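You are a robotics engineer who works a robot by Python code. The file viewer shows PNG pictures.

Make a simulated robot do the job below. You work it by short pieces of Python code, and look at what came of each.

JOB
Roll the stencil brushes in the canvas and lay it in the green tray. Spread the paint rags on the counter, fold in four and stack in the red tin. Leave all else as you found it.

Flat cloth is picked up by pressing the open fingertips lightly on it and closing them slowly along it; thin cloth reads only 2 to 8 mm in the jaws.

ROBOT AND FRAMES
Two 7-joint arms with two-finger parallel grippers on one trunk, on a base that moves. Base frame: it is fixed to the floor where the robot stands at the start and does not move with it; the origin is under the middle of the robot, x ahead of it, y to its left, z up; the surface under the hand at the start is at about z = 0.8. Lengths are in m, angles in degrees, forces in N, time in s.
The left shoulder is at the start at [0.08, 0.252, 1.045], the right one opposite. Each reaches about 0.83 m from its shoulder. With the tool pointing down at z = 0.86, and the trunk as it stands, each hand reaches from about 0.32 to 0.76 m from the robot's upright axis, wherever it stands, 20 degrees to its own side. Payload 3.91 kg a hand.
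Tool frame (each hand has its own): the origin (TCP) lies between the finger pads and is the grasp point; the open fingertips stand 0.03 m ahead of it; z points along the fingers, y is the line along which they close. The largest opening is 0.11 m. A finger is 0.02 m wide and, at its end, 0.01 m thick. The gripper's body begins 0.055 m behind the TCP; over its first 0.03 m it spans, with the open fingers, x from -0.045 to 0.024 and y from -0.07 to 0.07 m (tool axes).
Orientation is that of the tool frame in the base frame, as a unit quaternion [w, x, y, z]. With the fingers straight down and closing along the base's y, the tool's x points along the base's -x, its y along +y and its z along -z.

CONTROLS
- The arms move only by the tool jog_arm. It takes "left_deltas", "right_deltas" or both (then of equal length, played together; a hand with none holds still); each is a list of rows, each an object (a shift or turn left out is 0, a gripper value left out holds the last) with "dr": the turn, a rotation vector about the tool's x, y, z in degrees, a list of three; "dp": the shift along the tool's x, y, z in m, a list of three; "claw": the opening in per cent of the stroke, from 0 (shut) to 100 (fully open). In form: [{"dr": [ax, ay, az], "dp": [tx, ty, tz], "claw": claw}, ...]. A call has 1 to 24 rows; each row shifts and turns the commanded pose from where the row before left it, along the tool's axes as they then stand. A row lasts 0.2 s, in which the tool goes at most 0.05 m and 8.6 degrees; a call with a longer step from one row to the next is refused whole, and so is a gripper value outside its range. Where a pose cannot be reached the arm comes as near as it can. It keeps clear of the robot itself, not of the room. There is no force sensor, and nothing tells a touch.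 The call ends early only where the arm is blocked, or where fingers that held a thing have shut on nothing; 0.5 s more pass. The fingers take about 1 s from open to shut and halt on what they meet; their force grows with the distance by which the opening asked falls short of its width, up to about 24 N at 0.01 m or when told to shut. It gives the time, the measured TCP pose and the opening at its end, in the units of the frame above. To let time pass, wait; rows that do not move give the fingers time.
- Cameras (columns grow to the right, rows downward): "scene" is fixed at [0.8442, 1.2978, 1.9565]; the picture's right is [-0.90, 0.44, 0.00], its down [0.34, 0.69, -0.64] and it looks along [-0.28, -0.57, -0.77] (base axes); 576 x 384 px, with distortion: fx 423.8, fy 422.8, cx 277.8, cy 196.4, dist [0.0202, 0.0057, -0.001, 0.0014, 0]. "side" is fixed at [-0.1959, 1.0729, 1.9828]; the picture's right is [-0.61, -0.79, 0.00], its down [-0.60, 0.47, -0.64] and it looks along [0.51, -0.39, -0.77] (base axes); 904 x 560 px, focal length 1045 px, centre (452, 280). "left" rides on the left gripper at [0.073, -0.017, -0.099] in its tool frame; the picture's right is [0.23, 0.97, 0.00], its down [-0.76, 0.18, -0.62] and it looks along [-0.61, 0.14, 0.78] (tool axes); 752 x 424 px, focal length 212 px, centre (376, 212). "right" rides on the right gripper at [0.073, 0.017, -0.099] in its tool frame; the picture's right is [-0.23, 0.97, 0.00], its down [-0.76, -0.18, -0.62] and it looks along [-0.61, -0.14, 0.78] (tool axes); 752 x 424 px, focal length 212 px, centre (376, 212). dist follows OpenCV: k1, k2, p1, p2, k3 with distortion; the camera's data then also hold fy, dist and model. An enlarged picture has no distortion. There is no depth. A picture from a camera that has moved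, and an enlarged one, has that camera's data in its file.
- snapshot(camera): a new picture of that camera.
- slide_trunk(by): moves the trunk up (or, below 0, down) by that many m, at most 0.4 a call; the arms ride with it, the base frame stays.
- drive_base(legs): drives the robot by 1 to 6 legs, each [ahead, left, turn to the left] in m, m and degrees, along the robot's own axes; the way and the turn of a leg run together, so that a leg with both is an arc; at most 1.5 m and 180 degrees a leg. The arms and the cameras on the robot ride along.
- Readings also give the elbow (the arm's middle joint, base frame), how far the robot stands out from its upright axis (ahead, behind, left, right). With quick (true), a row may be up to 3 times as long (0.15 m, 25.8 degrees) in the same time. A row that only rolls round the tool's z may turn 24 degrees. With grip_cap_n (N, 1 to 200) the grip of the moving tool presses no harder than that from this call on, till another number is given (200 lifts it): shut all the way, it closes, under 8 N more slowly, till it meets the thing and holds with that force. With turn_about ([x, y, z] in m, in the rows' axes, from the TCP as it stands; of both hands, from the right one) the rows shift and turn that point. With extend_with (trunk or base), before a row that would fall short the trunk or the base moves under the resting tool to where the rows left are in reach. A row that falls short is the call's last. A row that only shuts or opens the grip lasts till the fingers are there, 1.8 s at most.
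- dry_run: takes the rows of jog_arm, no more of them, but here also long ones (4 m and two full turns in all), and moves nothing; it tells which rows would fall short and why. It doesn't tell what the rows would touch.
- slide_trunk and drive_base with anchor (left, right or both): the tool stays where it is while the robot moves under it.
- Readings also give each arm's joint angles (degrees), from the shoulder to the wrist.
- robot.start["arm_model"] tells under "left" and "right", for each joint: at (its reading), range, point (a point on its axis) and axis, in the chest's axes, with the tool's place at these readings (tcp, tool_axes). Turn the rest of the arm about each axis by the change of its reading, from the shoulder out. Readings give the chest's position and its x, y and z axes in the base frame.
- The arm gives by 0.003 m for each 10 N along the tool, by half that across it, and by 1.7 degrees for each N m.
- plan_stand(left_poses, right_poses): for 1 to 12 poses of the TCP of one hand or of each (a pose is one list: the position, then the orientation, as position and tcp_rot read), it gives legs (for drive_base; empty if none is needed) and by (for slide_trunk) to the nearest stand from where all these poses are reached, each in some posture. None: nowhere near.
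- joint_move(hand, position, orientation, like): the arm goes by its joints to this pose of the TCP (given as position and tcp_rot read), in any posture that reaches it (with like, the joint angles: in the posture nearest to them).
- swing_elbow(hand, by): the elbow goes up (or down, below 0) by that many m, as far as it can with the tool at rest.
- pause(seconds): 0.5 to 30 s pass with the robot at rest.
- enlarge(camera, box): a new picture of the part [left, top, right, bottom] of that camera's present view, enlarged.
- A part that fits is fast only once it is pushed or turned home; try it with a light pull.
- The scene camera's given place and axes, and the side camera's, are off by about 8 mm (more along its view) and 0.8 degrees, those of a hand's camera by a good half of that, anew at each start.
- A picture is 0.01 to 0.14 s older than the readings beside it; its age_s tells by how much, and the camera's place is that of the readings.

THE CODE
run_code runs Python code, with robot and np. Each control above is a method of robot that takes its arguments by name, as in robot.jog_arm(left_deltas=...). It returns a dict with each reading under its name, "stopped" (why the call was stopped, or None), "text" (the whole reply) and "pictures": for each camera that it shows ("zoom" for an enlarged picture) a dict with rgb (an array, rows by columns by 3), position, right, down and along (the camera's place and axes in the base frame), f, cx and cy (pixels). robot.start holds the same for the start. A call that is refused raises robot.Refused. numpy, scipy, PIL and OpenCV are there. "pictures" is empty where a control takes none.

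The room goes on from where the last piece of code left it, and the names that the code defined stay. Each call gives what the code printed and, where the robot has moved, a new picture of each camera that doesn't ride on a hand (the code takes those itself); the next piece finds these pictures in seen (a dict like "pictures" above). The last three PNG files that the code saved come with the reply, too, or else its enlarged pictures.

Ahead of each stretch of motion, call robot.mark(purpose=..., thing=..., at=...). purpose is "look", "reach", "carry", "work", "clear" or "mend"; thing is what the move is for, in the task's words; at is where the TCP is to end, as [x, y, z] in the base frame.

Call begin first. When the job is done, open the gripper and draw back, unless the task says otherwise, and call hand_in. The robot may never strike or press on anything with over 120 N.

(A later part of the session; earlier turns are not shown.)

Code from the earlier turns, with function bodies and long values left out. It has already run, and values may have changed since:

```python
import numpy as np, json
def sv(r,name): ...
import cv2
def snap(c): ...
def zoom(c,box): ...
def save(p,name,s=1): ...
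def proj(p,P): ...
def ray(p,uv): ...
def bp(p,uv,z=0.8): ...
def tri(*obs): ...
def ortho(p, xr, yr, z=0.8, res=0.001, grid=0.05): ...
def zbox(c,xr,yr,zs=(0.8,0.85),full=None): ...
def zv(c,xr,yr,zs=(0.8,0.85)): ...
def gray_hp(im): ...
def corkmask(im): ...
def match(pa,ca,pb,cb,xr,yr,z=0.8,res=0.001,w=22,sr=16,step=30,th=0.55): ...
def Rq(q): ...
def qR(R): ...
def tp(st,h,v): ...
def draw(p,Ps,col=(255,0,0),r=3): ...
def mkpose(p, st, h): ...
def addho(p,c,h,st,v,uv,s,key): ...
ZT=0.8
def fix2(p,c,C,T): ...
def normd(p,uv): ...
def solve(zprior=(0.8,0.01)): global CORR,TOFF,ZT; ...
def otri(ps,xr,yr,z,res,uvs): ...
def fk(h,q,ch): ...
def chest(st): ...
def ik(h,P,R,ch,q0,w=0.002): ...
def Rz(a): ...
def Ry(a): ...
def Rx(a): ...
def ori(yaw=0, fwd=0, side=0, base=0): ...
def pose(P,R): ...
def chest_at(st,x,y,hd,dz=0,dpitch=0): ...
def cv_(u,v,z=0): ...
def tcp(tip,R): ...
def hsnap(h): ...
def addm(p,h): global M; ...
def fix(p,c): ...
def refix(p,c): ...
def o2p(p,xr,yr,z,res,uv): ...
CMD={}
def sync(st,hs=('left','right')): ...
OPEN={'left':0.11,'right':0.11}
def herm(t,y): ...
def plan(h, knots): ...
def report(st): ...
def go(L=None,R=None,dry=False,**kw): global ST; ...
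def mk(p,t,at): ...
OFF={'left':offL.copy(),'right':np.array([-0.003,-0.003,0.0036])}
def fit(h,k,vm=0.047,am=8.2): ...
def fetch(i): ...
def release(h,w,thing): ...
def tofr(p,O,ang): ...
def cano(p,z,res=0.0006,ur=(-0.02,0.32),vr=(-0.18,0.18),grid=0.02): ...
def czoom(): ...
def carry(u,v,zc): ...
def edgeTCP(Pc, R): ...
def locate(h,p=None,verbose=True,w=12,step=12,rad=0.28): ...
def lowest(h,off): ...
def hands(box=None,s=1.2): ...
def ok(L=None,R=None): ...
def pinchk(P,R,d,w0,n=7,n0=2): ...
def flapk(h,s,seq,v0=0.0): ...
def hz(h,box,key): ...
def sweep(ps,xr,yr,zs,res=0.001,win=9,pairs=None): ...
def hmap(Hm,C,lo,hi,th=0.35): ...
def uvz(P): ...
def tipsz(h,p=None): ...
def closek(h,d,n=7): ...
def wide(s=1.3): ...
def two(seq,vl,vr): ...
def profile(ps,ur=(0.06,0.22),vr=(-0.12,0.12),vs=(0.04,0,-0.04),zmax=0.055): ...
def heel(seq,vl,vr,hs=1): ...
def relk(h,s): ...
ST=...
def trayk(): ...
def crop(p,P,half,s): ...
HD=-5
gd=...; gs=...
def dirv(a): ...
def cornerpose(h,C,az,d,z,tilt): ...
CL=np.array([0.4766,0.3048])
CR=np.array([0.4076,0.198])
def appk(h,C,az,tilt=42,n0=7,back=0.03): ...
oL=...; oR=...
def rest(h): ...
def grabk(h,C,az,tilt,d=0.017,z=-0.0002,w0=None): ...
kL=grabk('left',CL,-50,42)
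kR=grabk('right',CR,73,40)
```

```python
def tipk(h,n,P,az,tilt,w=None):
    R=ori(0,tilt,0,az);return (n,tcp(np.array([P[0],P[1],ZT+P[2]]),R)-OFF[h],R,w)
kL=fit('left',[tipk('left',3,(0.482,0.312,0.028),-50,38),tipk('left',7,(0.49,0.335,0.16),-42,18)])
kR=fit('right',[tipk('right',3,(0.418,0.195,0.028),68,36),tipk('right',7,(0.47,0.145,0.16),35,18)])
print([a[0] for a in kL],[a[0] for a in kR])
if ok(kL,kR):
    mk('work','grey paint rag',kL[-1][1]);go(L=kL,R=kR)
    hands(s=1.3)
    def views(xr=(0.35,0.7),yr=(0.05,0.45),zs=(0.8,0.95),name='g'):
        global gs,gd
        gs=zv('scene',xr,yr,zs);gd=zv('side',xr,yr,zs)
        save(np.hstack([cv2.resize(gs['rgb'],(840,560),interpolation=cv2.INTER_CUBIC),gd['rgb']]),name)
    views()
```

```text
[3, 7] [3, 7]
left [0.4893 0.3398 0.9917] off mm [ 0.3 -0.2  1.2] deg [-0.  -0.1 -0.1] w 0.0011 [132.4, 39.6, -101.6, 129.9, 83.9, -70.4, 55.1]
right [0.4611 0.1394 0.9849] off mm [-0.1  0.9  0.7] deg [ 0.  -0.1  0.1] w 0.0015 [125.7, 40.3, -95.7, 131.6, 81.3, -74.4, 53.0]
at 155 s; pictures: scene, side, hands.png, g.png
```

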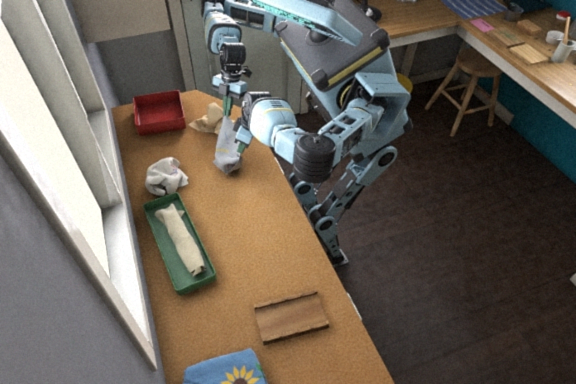

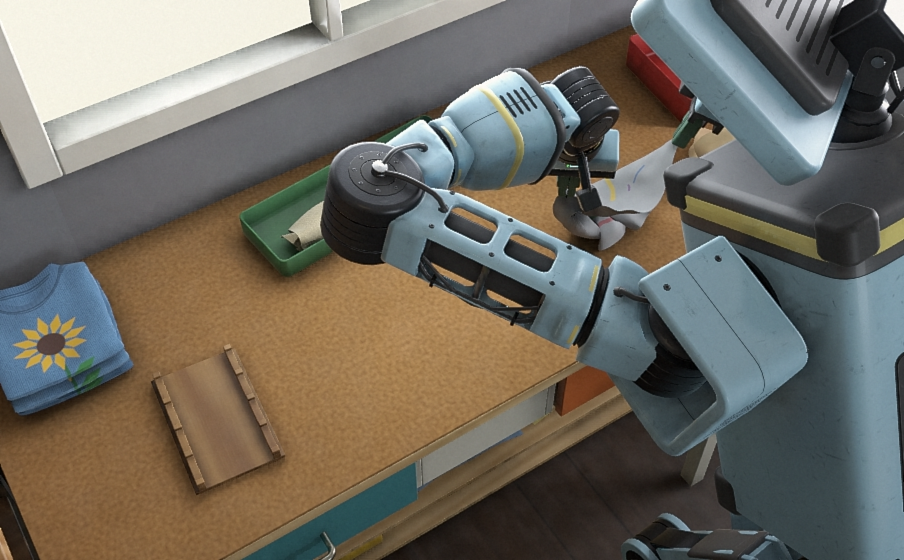

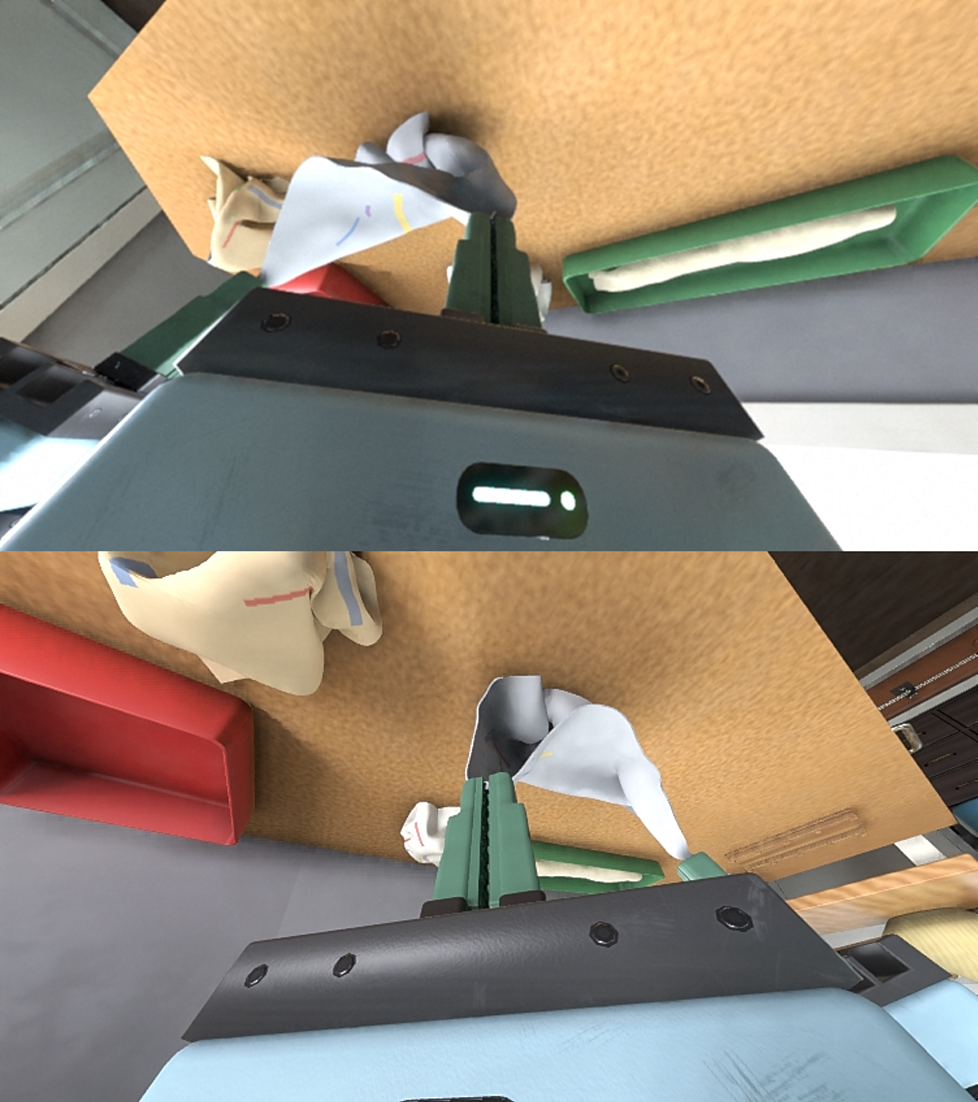

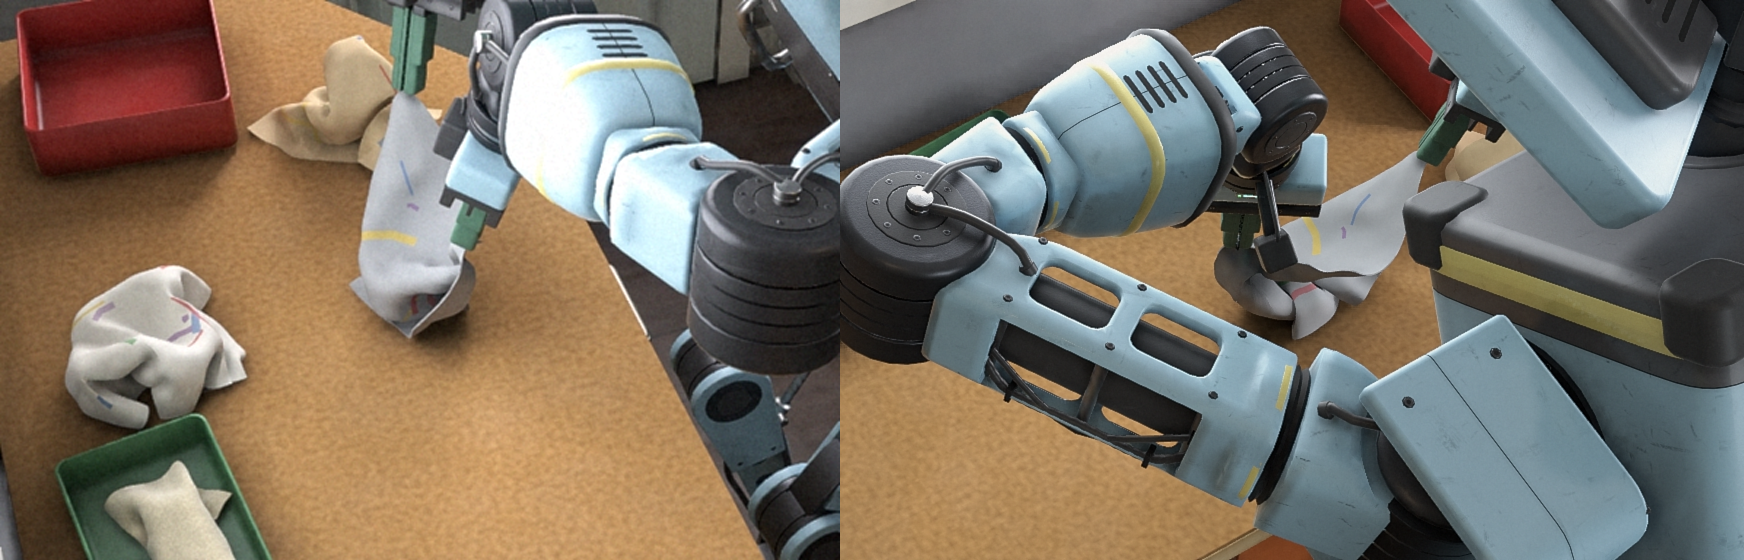

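```python
pl,_=locate('left');pr,_=locate('right')
zl=hz('left',[180,70,420,230],pl['key']);zr=hz('right',[330,80,570,250],pr['key'])
save(zl,'l',1.5);save(zr,'r',1.5)
views((0.42,0.56),(0.14,0.34),(0.8,0.97))
```

```text
left n 493 tip offset mm [-1.4  0.2 -2.6] rot [-0.38  0.57 -0.55] sd [0.1 0.1 0.1] rms 0.17
right n 568 tip offset mm [-1.   0.6  4.4] rot [-0.27 -0.02 -0.09] sd [0.1 0.2 0.1] rms 0.16
at 155 s; pictures: l.png, r.png, g.png
```

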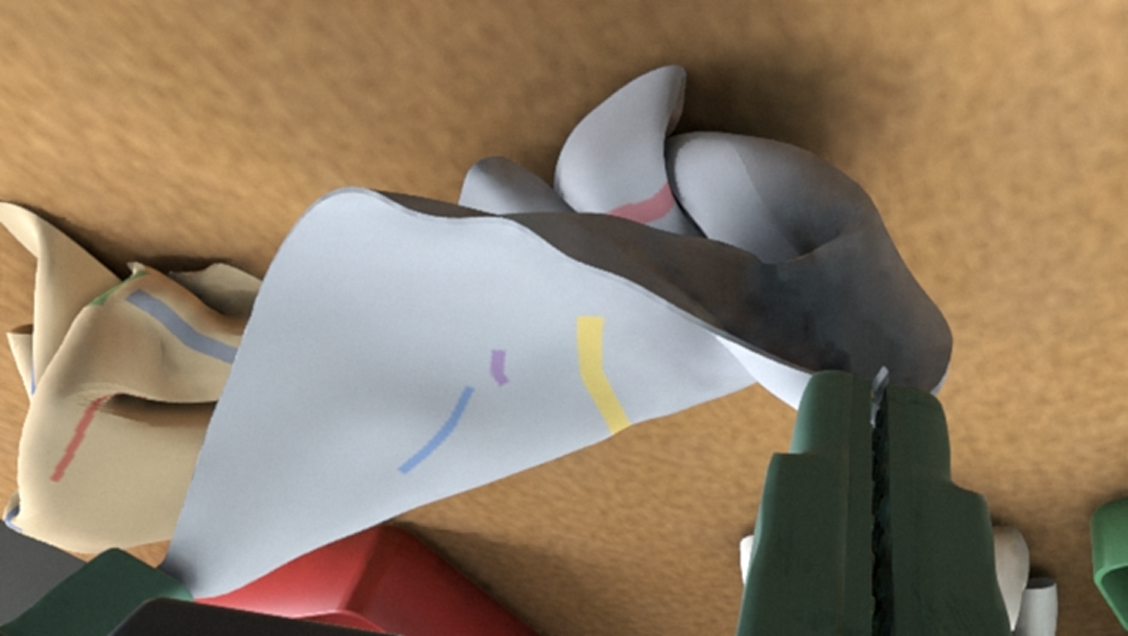

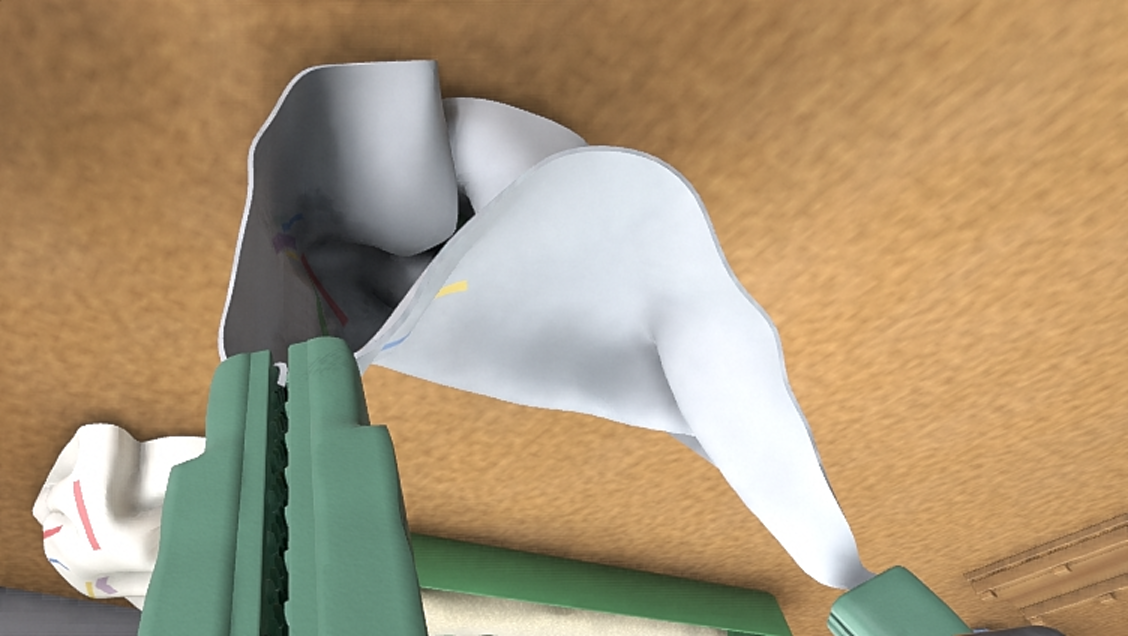

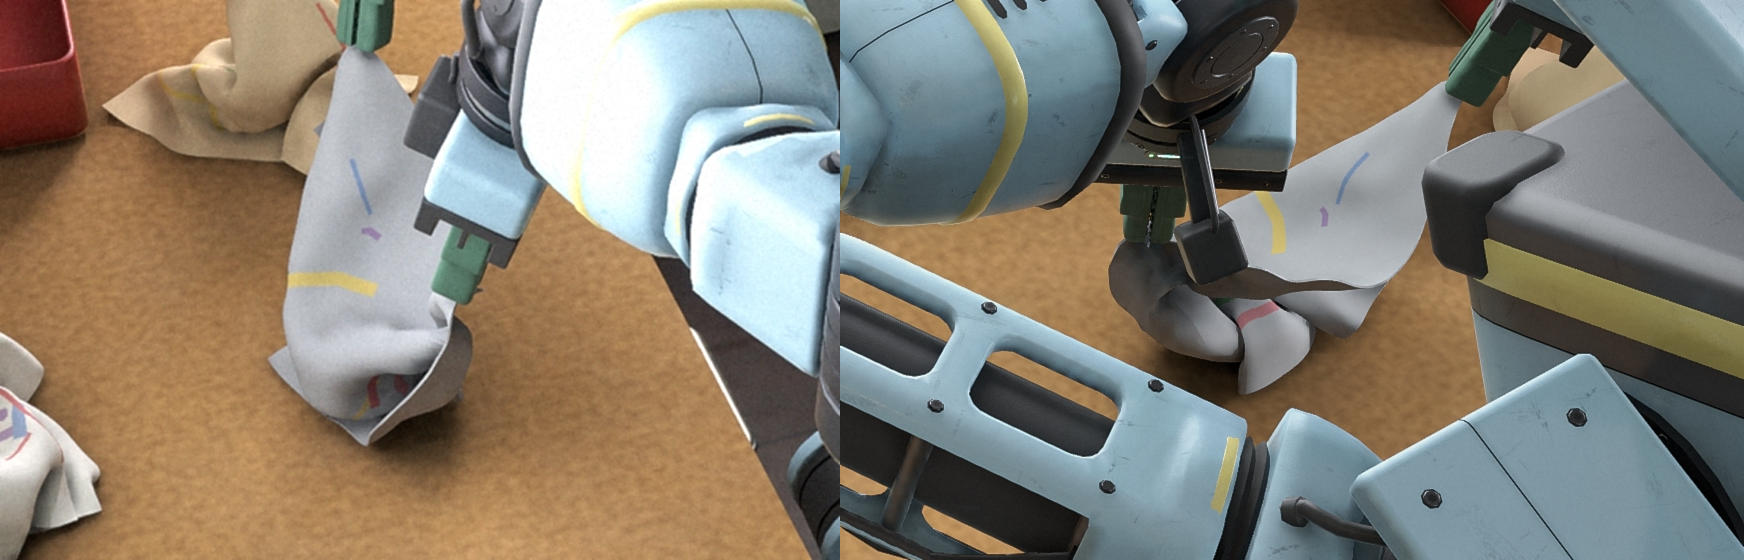

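```python
def dens(pl_,n=80):
    p=np.array(pl_,float);s=np.r_[0,np.cumsum(np.linalg.norm(np.diff(p,axis=0),axis=1))];t=np.linspace(0,s[-1],n)
    return np.stack([np.interp(t,s,p[:,0]),np.interp(t,s,p[:,1])],1)
A=dens(np.array([(165,570),(200,460),(240,340),(280,245),(320,198),(355,189),(400,205),(450,219),(515,222),(570,260),(640,290),(720,338),(810,375)])/1.5)
B=dens(np.array([(360,355),(400,300),(450,240),(500,195),(550,160),(600,148),(650,157),(690,185),(715,240),(745,290),(775,330),(790,400),(825,490),(860,565)])/1.5)
D=dens(np.array([(1460,105),(1440,170),(1415,240),(1385,282),(1340,288),(1300,280),(1250,270),(1200,285)])-[840,0])
from scipy.spatial import cKDTree
tA,tB=cKDTree(dens(A,600)),cKDTree(dens(B,600))
out=[]
for d in D[::8]:
    o,r=ray(gd,d);zs_=np.arange(0.82,1.0,0.0005);P=o+r*((zs_-o[2])/r[2])[:,None]
    e=tA.query(proj(zl,P))[0]+tB.query(proj(zr,P))[0];i=e.argmin();out.append(P[i]);print(np.round(P[i],3),round(e[i],1))
tL=tp(ST,'left',(0,0,0.03))+OFF['left'];tR=tp(ST,'right',(0,0,0.03))+OFF['right']
pts=np.array([tR]+out[1:]+[tL]);print(np.linalg.norm(np.diff(pts,axis=0),axis=1).sum(),np.linalg.norm(tL-tR))
```

```text
[0.463 0.153 0.956] 17.8
[0.457 0.163 0.94 ] 1.3
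[0.452 0.174 0.925] 5.9
[0.446 0.186 0.911] 9.4
[0.441 0.2   0.899] 13.6
[0.434 0.222 0.896] 1.5
[0.461 0.218 0.867] 4.0
[0.45  0.263 0.911] 1.9
[0.46  0.281 0.92 ] 3.4
[0.527 0.23  0.83 ] 9.3
0.5339252064212088 0.189956613466725
at 155 s; pictures: none, as the robot has not moved
```

```python
U=dirv(HD);V=dirv(HD+90)
def pair(n,c,sep,z,az,tilt,w=None):
    c=np.array([c[0],c[1],0.]);l=c+V*sep/2;r=c-V*sep/2
    return tipk('left',n,(l[0],l[1],z),HD-az,tilt,w),tipk('right',n,(r[0],r[1],z),HD+az,tilt,w)
def pairs(seq):
    k=[pair(*a) for a in seq];kL,kR=[a[0] for a in k],[a[1] for a in k]
    a,b=fit('left',kL),fit('right',kR);n=[max(x[0],y[0]) for x,y in zip(a,b)]
    return [(m,)+x[1:] for m,x in zip(n,kL)],[(m,)+x[1:] for m,x in zip(n,kR)]
kL,kR=pairs([(4,(0.53,0.26),0.225,0.245,36,22),(5,(0.61,0.285),0.244,0.30,34,30)])
if ok(kL,kR):
    mk('work','grey paint rag',kL[-1][1]);go(L=kL,R=kR)
    hands(s=1.3);views((0.5,0.7),(0.14,0.42),(0.8,1.11))
```

```text
left [0.6144 0.4146 1.1284] off mm [-0.5 -0.2  0.4] deg [ 0.  -0.2  0.2] w 0.0011 [139.2, 50.5, -92.8, 110.0, 95.1, -72.2, 28.0]
right [0.5849 0.1558 1.1213] off mm [-0.2  0.8 -0.4] deg [-0.2 -0.2  0.1] w 0.0015 [133.9, 33.6, -87.0, 107.3, 88.0, -75.2, 42.4]
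at 158 s; pictures: scene, side, hands.png, g.png
```

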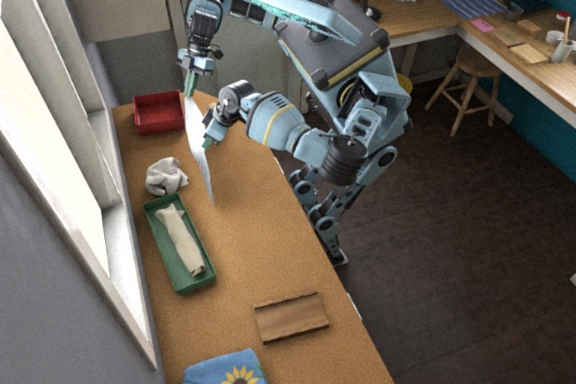

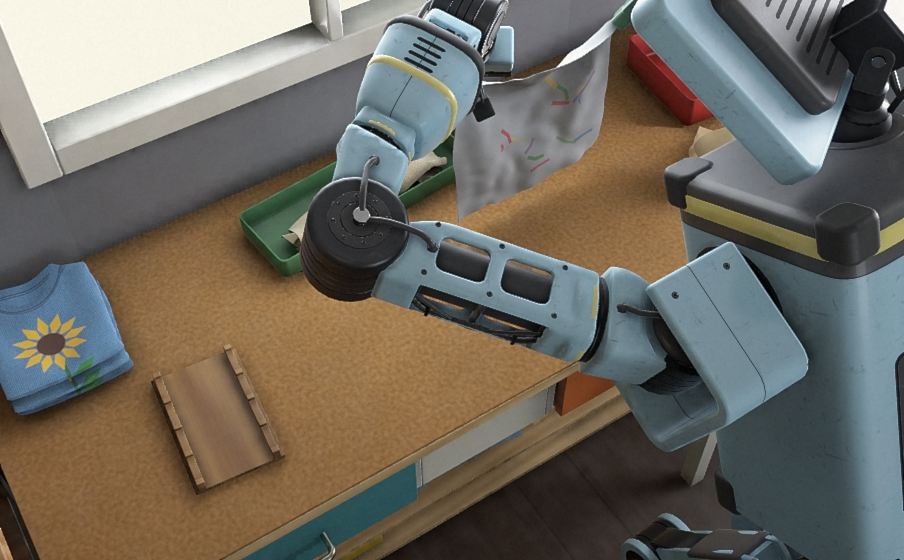

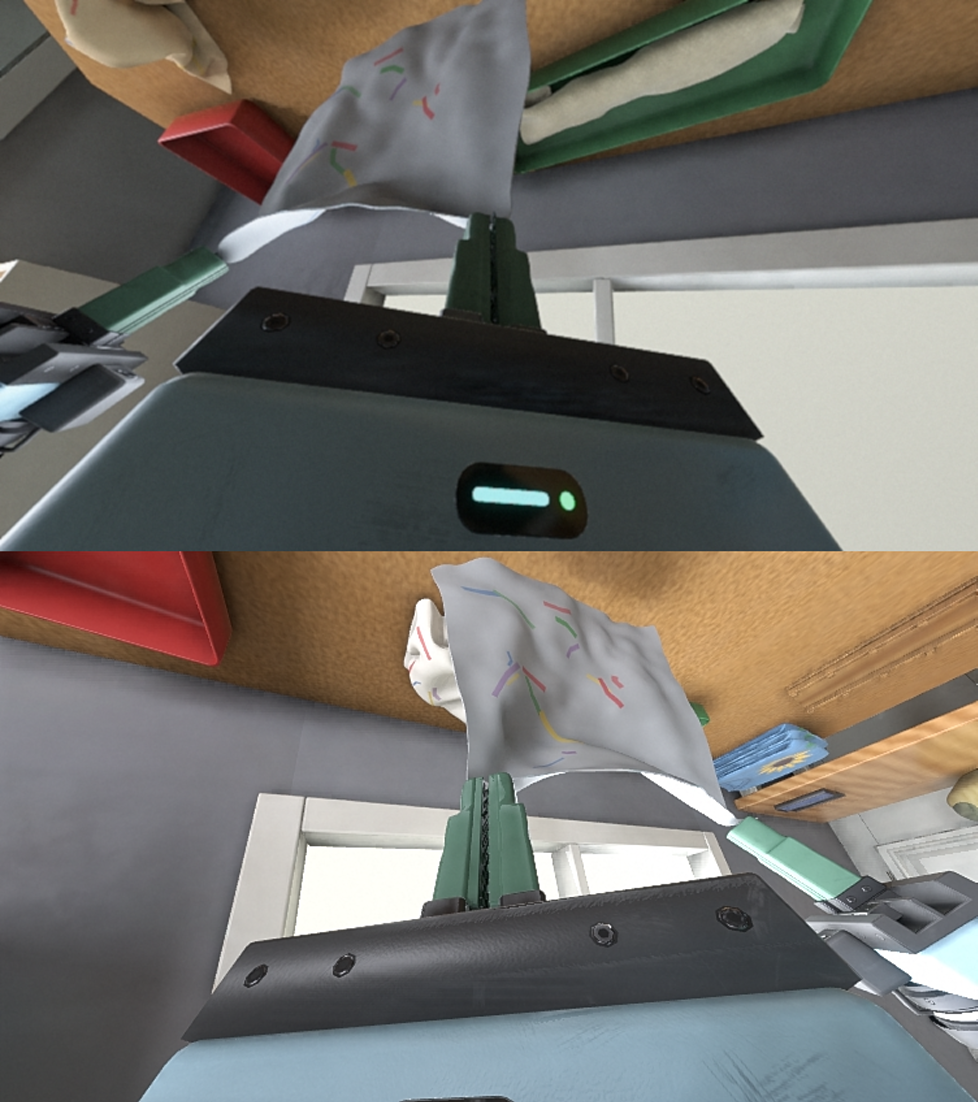

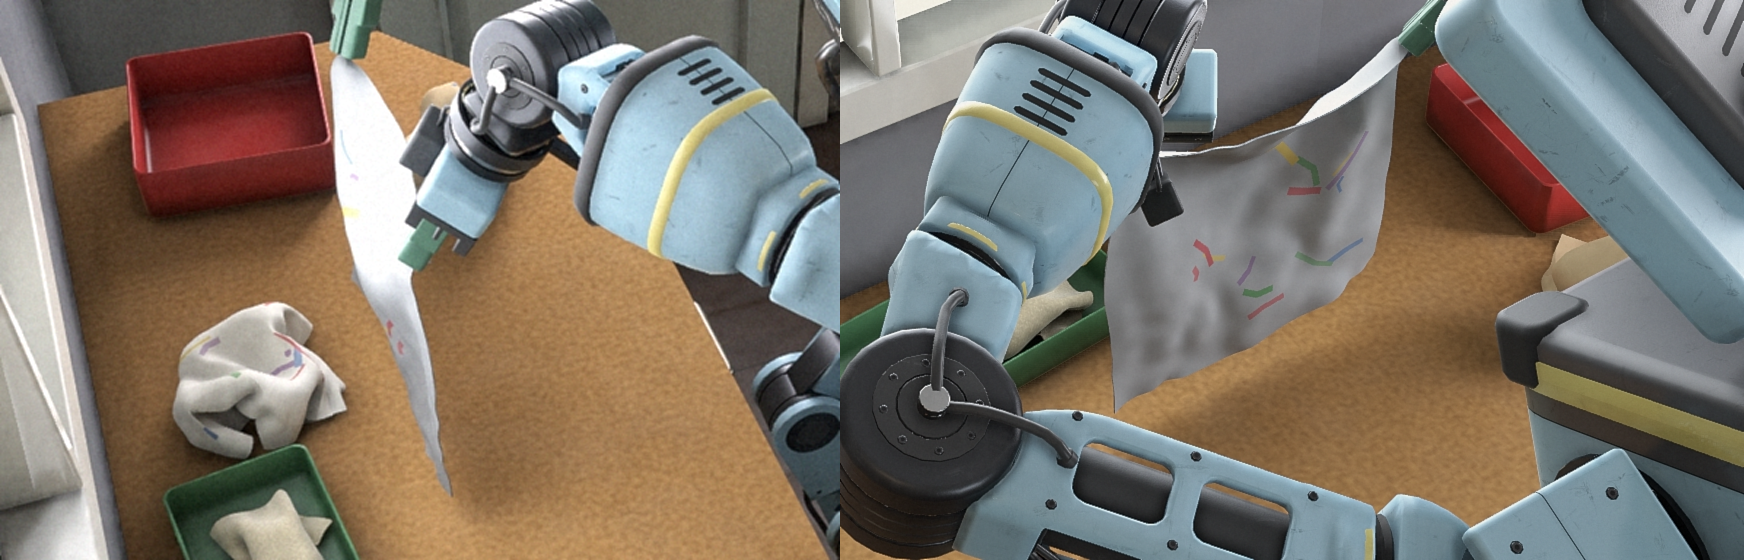

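```python
k=576/840
BL=tri((gs,(451*k,496*k)),(gd,(1115-840,411)));BR=tri((gs,(352*k,273*k)),(gd,(1375-840,258)));print(BL,BR)
pr,oR=locate('right');pl,oL=locate('left')
print(tri((pr,(431/1.3,(569-551)/1.3)),(gd,(1375-840,258))),tri((pr,(656/1.3,(627-551)/1.3)),(gd,(1115-840,411))))
print(tp(ST,'left',(0,0,0.03))+oL,tp(ST,'right',(0,0,0.03))+oR)
```

```text
(array([0.63214162, 0.41190148, 0.83337929]), [0.0003, 0.0003]) (array([0.62259812, 0.13738145, 0.84746183]), [0.0004, 0.0004])
right n 206 tip offset mm [-3.9  1.1  3.8] rot [-0.13  0.1  -0.01] sd [0.4 0.7 0.4] rms 0.17
left n 20 tip offset mm [-0.7 -0.1 -3.7] rot [ 0.16  0.   -0.36] sd [2.9 2.4 2. ] rms 0.17
(array([0.6195357 , 0.14320543, 0.85528367]), [0.002, 0.002]) (array([0.62183364, 0.41559803, 0.83922626]), [0.0052, 0.0052])
[0.62546965 0.40507689 1.09871344] [0.59418877 0.16409936 1.09917004]
at 160 s; pictures: none, as the robot has not moved
```

```python
mk('work','grey paint rag',CMD['left'][0])
st=robot.slide_trunk(by=0.09,anchor='both');ST=st;print(st['text']);sync(st)
OFF['left']=np.array([-0.002,0,-0.0025]);OFF['right']=np.array([-0.001,0.0005,0.005])
kL,kR=pairs([(3,(0.652,0.297),0.246,0.292,34,30),(3,(0.612,0.299),0.247,0.256,35,30),(5,(0.515,0.302),0.248,0.14,37,28),(4,(0.425,0.305),0.249,0.045,40,26),(4,(0.384,0.307),0.249,0.011,42,25)])
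print([a[0] for a in kL])
if ok(kL,kR):
    mk('work','grey paint rag',kL[-1][1]);go(L=kL,R=kR)
    hands(s=1.3);views((0.35,0.68),(0.13,0.46),(0.8,0.83))
```

```text
t: 162.5
left_position: [0.6146, 0.4143, 1.1279]
left_tcp_rot: [0.243, 0.322, 0.911, -0.087]
left_grip_width: 0.0011
left_joint angles: [119.8, 47.4, -105.4, 105.1, 88.9, -57.6, 25.9]
left_elbow: [0.3661, 0.7269, 1.3129]
right_position: [0.5851, 0.1558, 1.1206]
right_tcp_rot: [0.248, -0.243, 0.935, 0.066]
right_grip_width: 0.0015
right_joint angles: [114.1, 31.8, -98.8, 102.2, 81.2, -61.9, 40.4]
right_elbow: [0.3431, -0.154, 1.303]
trunk travel left (down, up): [-0.497, 0.018]
robot x, y, heading: [0.0684, 0.2752, -4.9]
stands out: [0.56, 0.28, 0.55, 0.47]
chest position: [0.068, 0.2746, 1.2474]
chest axes: [[0.9755, -0.0872, -0.202], [0.089, 0.996, 0.0], [0.2012, -0.018, 0.9794]]
[3, 3, 5, 4, 4]
left [0.3895 0.4412 0.8421] off mm [1.3 0.9 0.2] deg [ 0.2 -0.2 -0. ] w 0.0011 [82.2, 56.8, -120.0, 130.8, 25.1, -49.4, 57.5]
right [0.3652 0.1748 0.8341] off mm [ 1.2 -0.  -0.3] deg [ 0.2 -0.5 -0.1] w 0.0015 [80.2, 32.7, -117.8, 124.8, 25.0, -61.0, 72.2]
at 167 s; pictures: scene, side, hands.png, g.png
```

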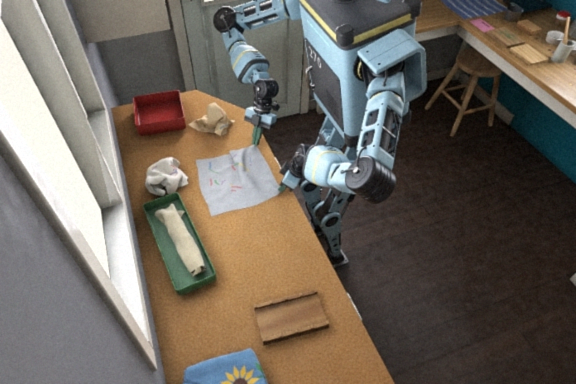

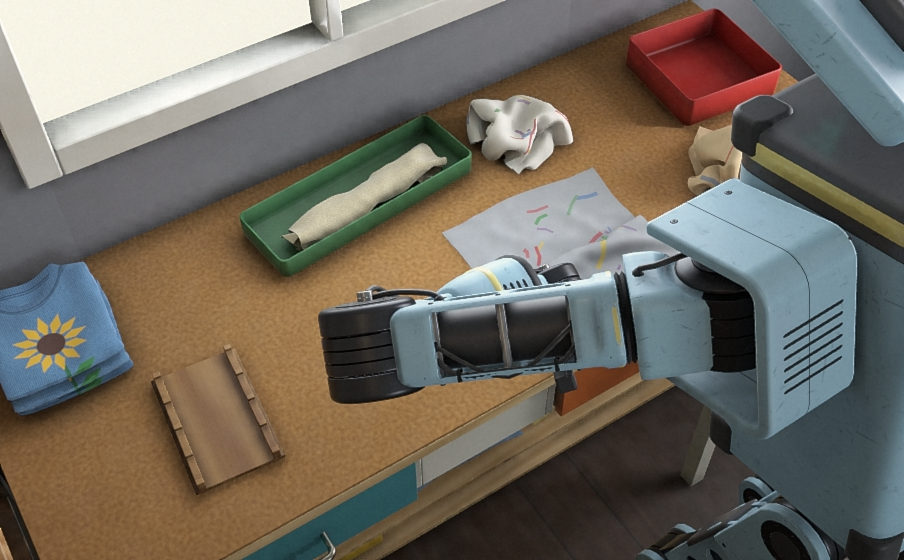

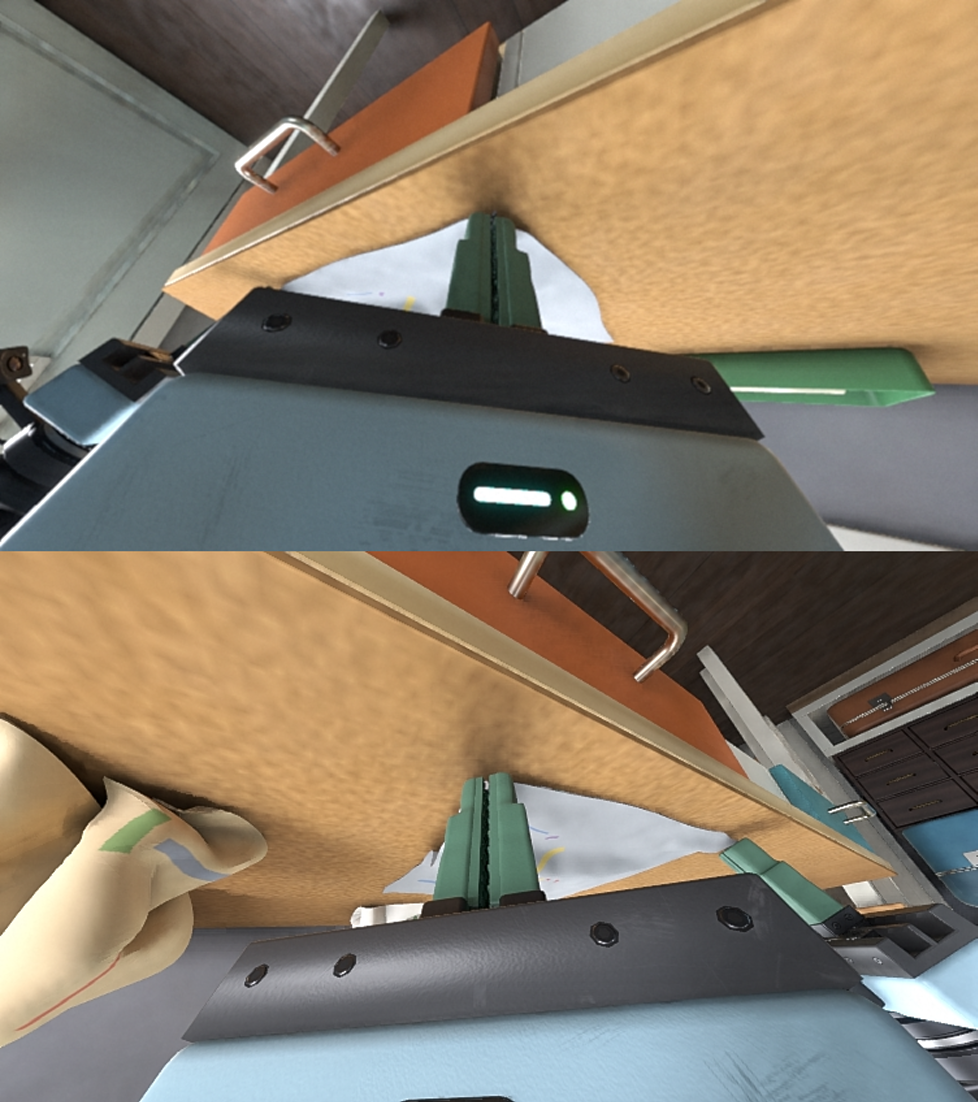

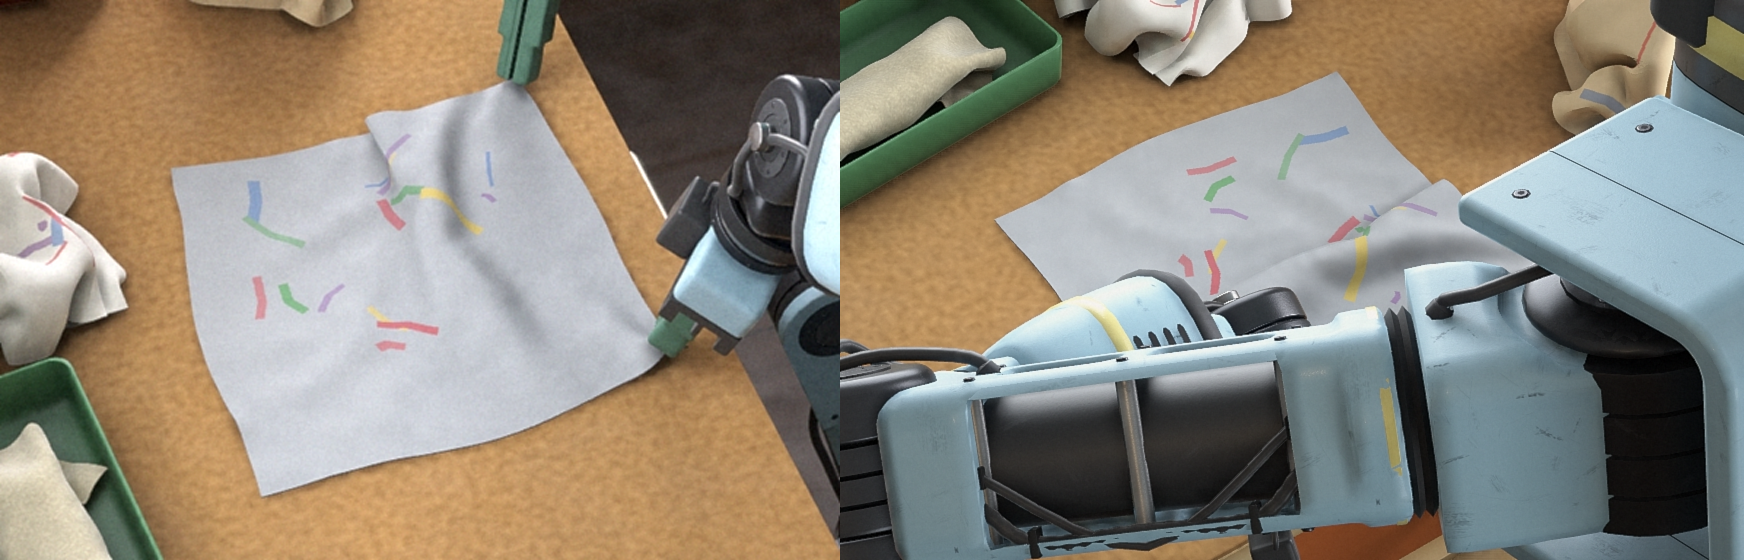

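```python
import inspect
views((0.30,0.85),(-0.3,0.5),(0.8,0.86))
```

```text
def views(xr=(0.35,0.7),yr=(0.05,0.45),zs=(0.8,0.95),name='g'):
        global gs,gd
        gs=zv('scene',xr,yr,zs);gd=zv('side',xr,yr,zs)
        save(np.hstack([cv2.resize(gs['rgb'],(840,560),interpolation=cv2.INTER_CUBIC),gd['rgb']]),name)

at 167 s; pictures: g.png
```

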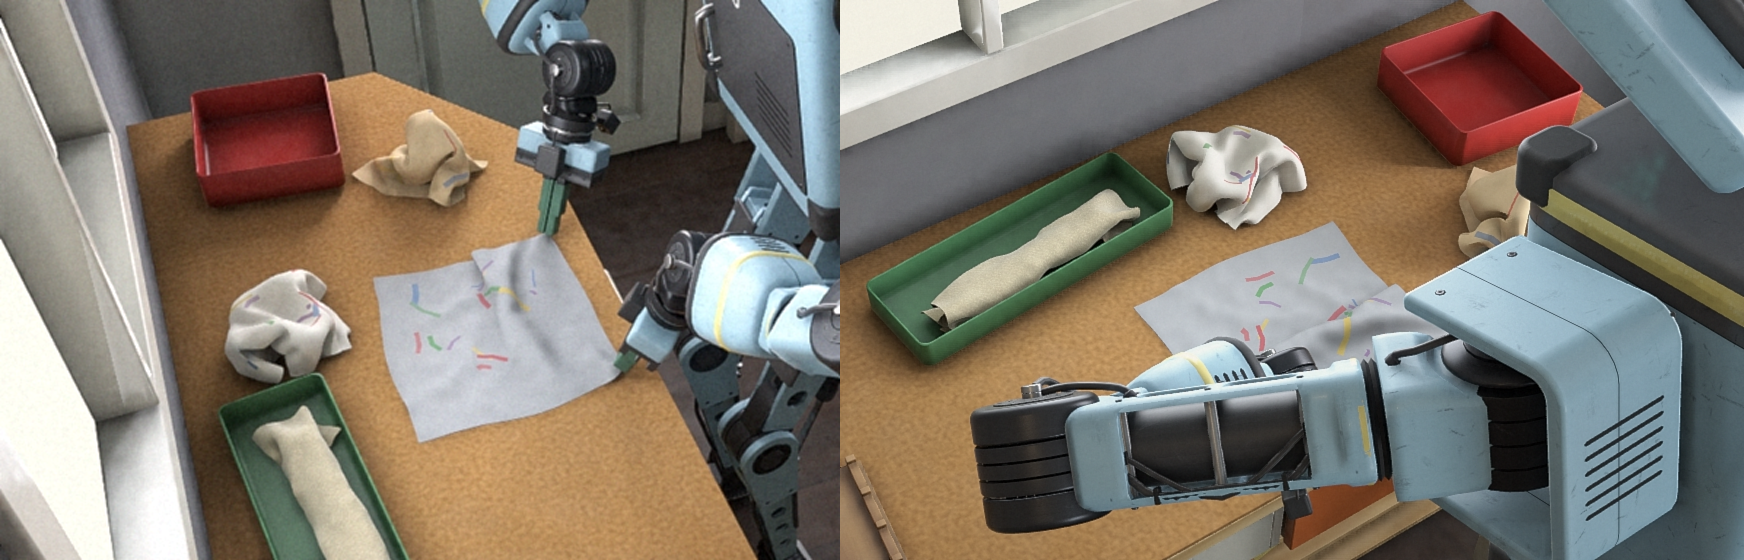

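```python
p=zv('scene',(0.34,0.68),(0.12,0.48),(0.8,0.83))
save(ortho(p,(0.30,0.72),(0.10,0.52),ZT,0.0005),'o')
hands()
print({k:v for k,v in ST.items() if k not in('pictures','text')})
print(CMD,OPEN,OFF)
```

```text
{'stopped': None, 't': 166.7, 'left_position': [0.3895, 0.4412, 0.8421], 'left_tcp_rot': [0.199, 0.39, 0.895, -0.084], 'left_grip_width': 0.0011, 'left_joint angles': [82.2, 56.8, -120.0, 130.8, 25.1, -49.4, 57.5], 'left_elbow': [0.3201, 0.77, 1.1621], 'right_position': [0.3652, 0.1748, 0.8341], 'right_tcp_rot': [0.21, -0.309, 0.925, 0.069], 'right_grip_width': 0.0015, 'right_joint angles': [80.2, 32.7, -117.8, 124.8, 25.0, -61.0, 72.2], 'right_elbow': [0.319, -0.1591, 1.123], "left joints allow a turn about the tool's z of": [250.0, -210.0], "right joints allow a turn about the tool's z of": [180.0, -280.0], 'trunk travel left (down, up)': [-0.497, 0.018], 'robot x, y, heading': [0.0684, 0.2752, -4.9], 'stands out': [0.36, 0.28, 0.59, 0.48], 'chest position': [0.0676, 0.2745, 1.2477], 'chest axes': [[0.9758, -0.0872, -0.2005], [0.089, 0.996, 0.0001], [0.1997, -0.0179, 0.9797]]}
{'left': (array([0.38820414, 0.44029874, 0.84187235]), array([[-6.18100424e-01,  7.31353702e-01,  2.88224961e-01],
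       [ 6.62831555e-01,  6.81998360e-01, -3.09083430e-01],
       [-4.22618262e-01, -2.57153740e-18, -9.06307787e-01]])), 'right': (array([0.36402357, 0.17484362, 0.83437235]), array([[-7.23809582e-01, -6.01815023e-01,  3.37517951e-01],
       [-5.45429642e-01,  7.98635510e-01,  2.54338019e-01],
       [-4.22618262e-01,  9.53955592e-18, -9.06307787e-01]]))} {'left': 0.0, 'right': 0.0} {'left': array([-0.002 ,  0.    , -0.0025]), 'right': array([-0.001 ,  0.0005,  0.005 ])}
at 167 s; pictures: o.png, hands.png
```

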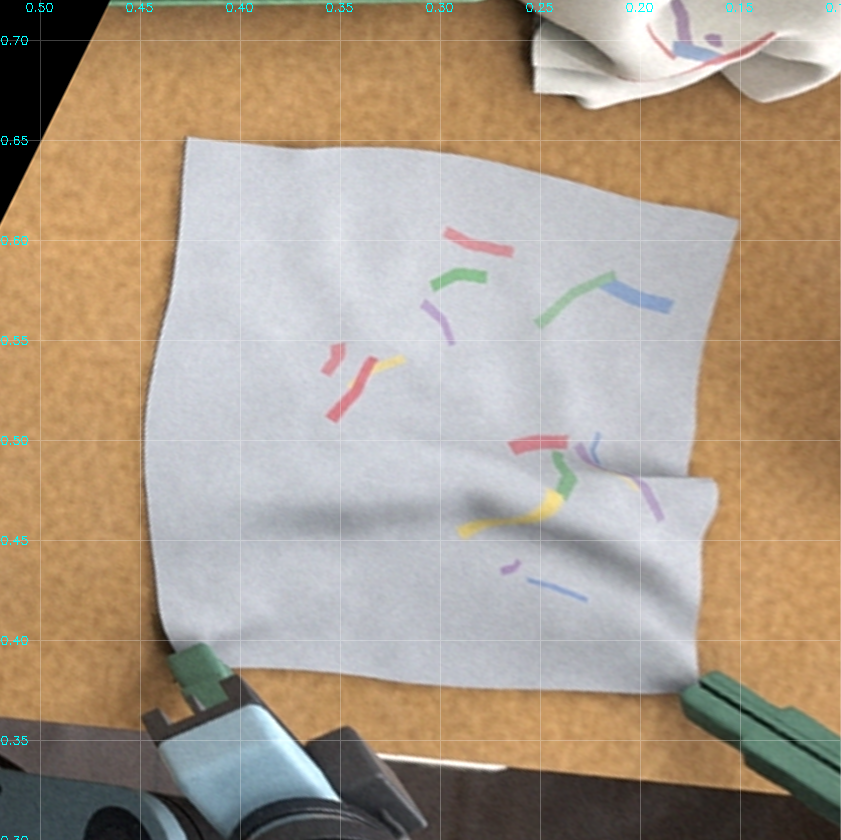

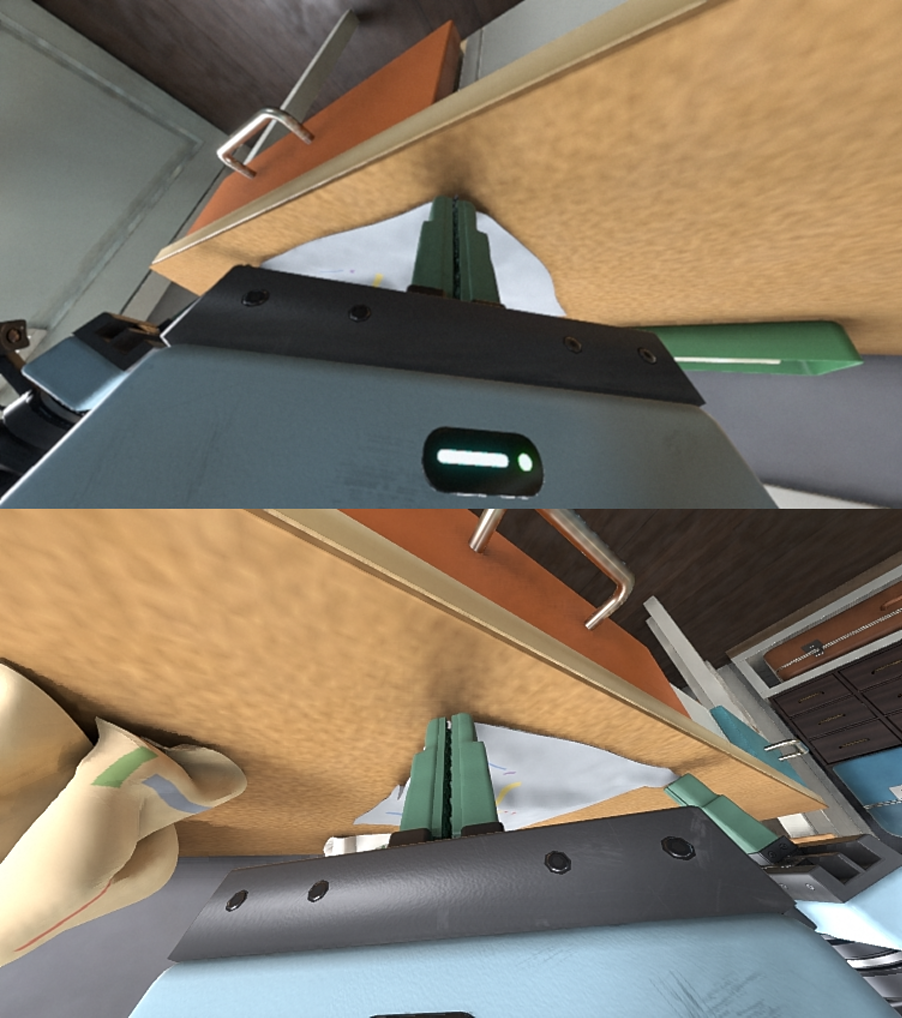

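```python
mk('work','paint rags',(0.337,0.19,0.834))
L=[tipk('left',5,(0.393,0.446,0.010),HD-42,25)]
R=[tipk('right',5,(0.345,0.197,0.010),HD+42,25)]
if ok(L,R): go(L=L,R=R)
p=zv('scene',(0.32,0.68),(0.12,0.48),(0.8,0.83))
save(ortho(p,(0.30,0.72),(0.10,0.52),ZT,0.0005),'o')
```

```text
left [0.387  0.4563 0.8409] off mm [0.6 1.  0. ] deg [ 0.3 -0.   0.1] w 0.0011 [82.3, 59.7, -120.8, 131.1, 24.8, -47.5, 55.7]
right [0.3376 0.1895 0.833 ] off mm [ 1.7  0.6 -0.4] deg [ 0.2 -0.5 -0.1] w 0.0015 [77.6, 30.2, -118.4, 127.4, 21.6, -65.8, 75.9]
at 168 s; pictures: scene, side, o.png
```

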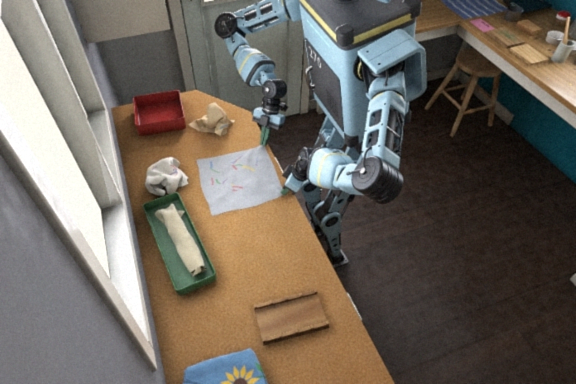

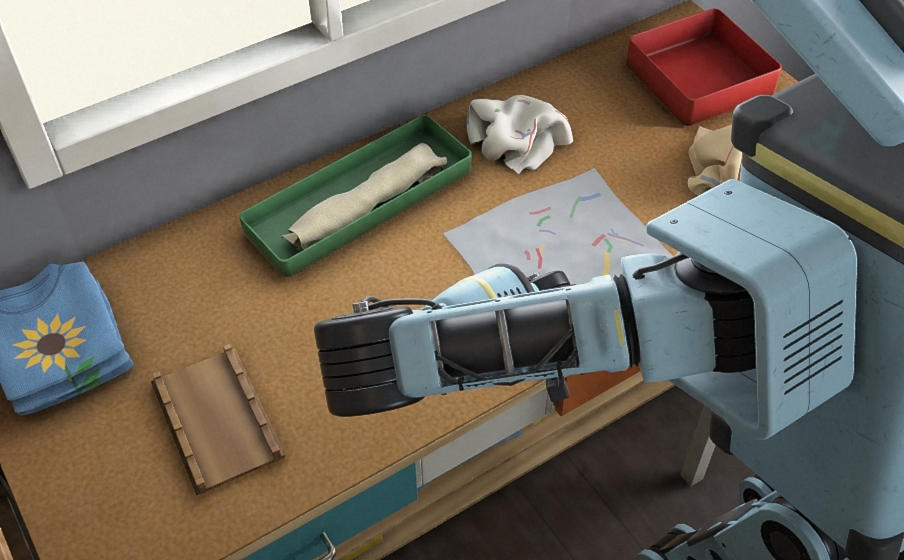

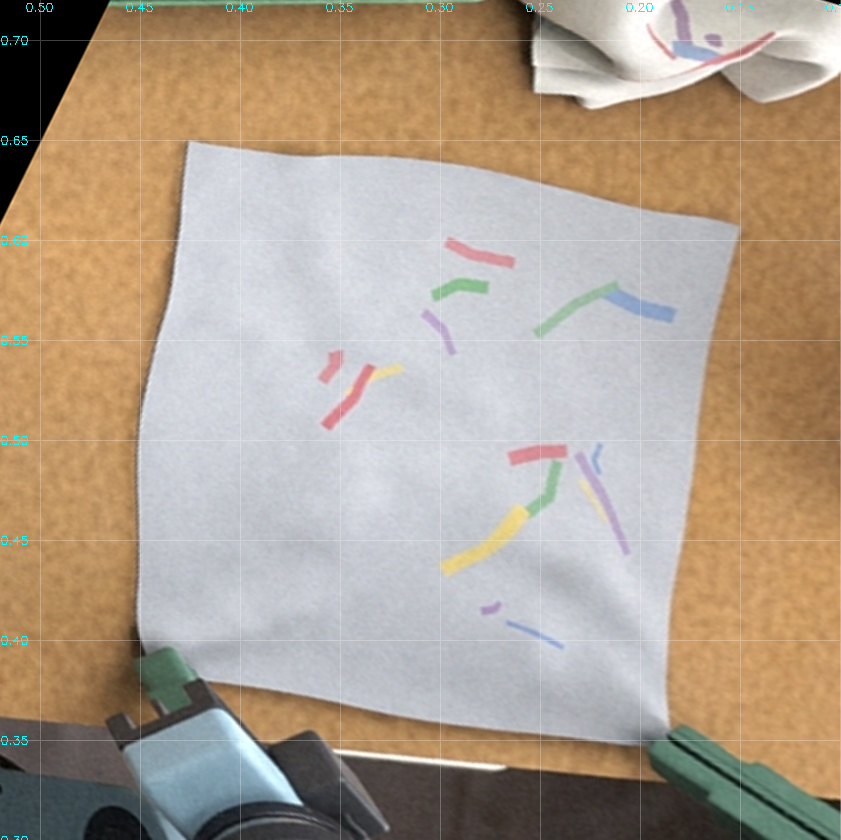

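```python
def orf(h,tilt,hd): return ori(-90 if h=='left' else 90,tilt,0,hd)
def fk_(h,n,P,tilt,hd,w=None):
    R=orf(h,tilt,hd);return (n,tcp(np.array([P[0],P[1],ZT+P[2]]),R)-OFF[h],R,w)
def both(kL,kR):
    a,b=fit('left',kL),fit('right',kR);n=[max(x[0],y[0]) for x,y in zip(a,b)]
    return [(m,)+tuple(x[1:]) for m,x in zip(n,kL)],[(m,)+tuple(x[1:]) for m,x in zip(n,kR)]
CF={'left':np.array([0.649,0.426,0]),'right':np.array([0.606,0.150,0])};HF={'left':-5,'right':-10};SG={'left':1,'right':-1}
def farpt(h,d,s=0.012): return CF[h]-d*dirv(HF[h])-SG[h]*s*dirv(HF[h]+90)
K={};K0={}
for h in('left','right'):
    P,R=CMD[h]
    K0[h]=[(2,None,None,0.024),(1,None,None,None),(3,P-0.012*dirv(HD-SG[h]*42)+[0,0,0.03],R,None)]
    q=farpt(h,0.018);m=(q+P*[1,1,0])/2
    K[h]=K0[h]+[(4,)+tipk(h,4,(m[0],m[1],0.06),HD-SG[h]*66,10)[1:],fk_(h,5,(q[0],q[1],0.018),0,HF[h])]
L,R=both(K['left'],K['right']);print([k[0] for k in L]);print(ok(L,R))
```

```text
[2, 1, 3, 5, 5]
True
at 168 s; pictures: scene, side
```

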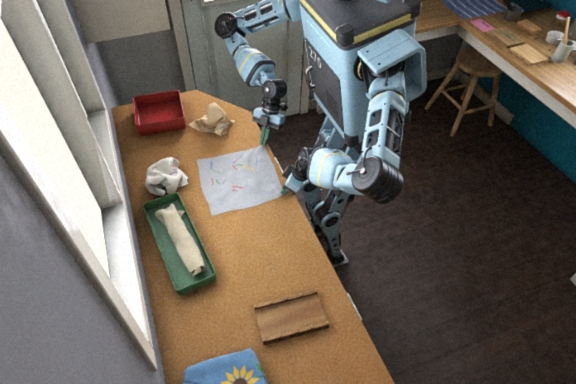

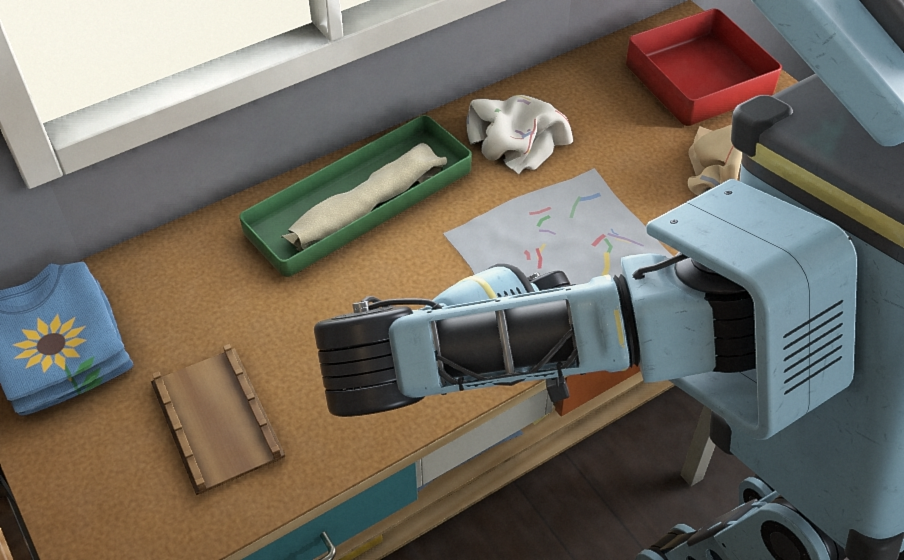

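```python
mk('clear','paint rags',K0['left'][-1][1])
go(L=K0['left'],R=K0['right'])
p=zv('scene',(0.32,0.68),(0.12,0.48),(0.8,0.83))
save(ortho(p,(0.30,0.72),(0.10,0.52),ZT,0.0005),'o');hands()
```

```text
left [0.3787 0.4648 0.8709] off mm [0.5 0.8 0. ] deg [ 0.1 -0.2 -0. ] w 0.0242 [87.2, 63.7, -122.4, 136.7, 27.5, -49.2, 53.9]
right [0.3278 0.1818 0.8629] off mm [ 1.5  0.2 -0.5] deg [ 0.2 -0.5 -0.1] w 0.0235 [80.0, 32.4, -117.4, 133.6, 23.5, -69.4, 76.1]
at 170 s; pictures: scene, side, o.png, hands.png
```

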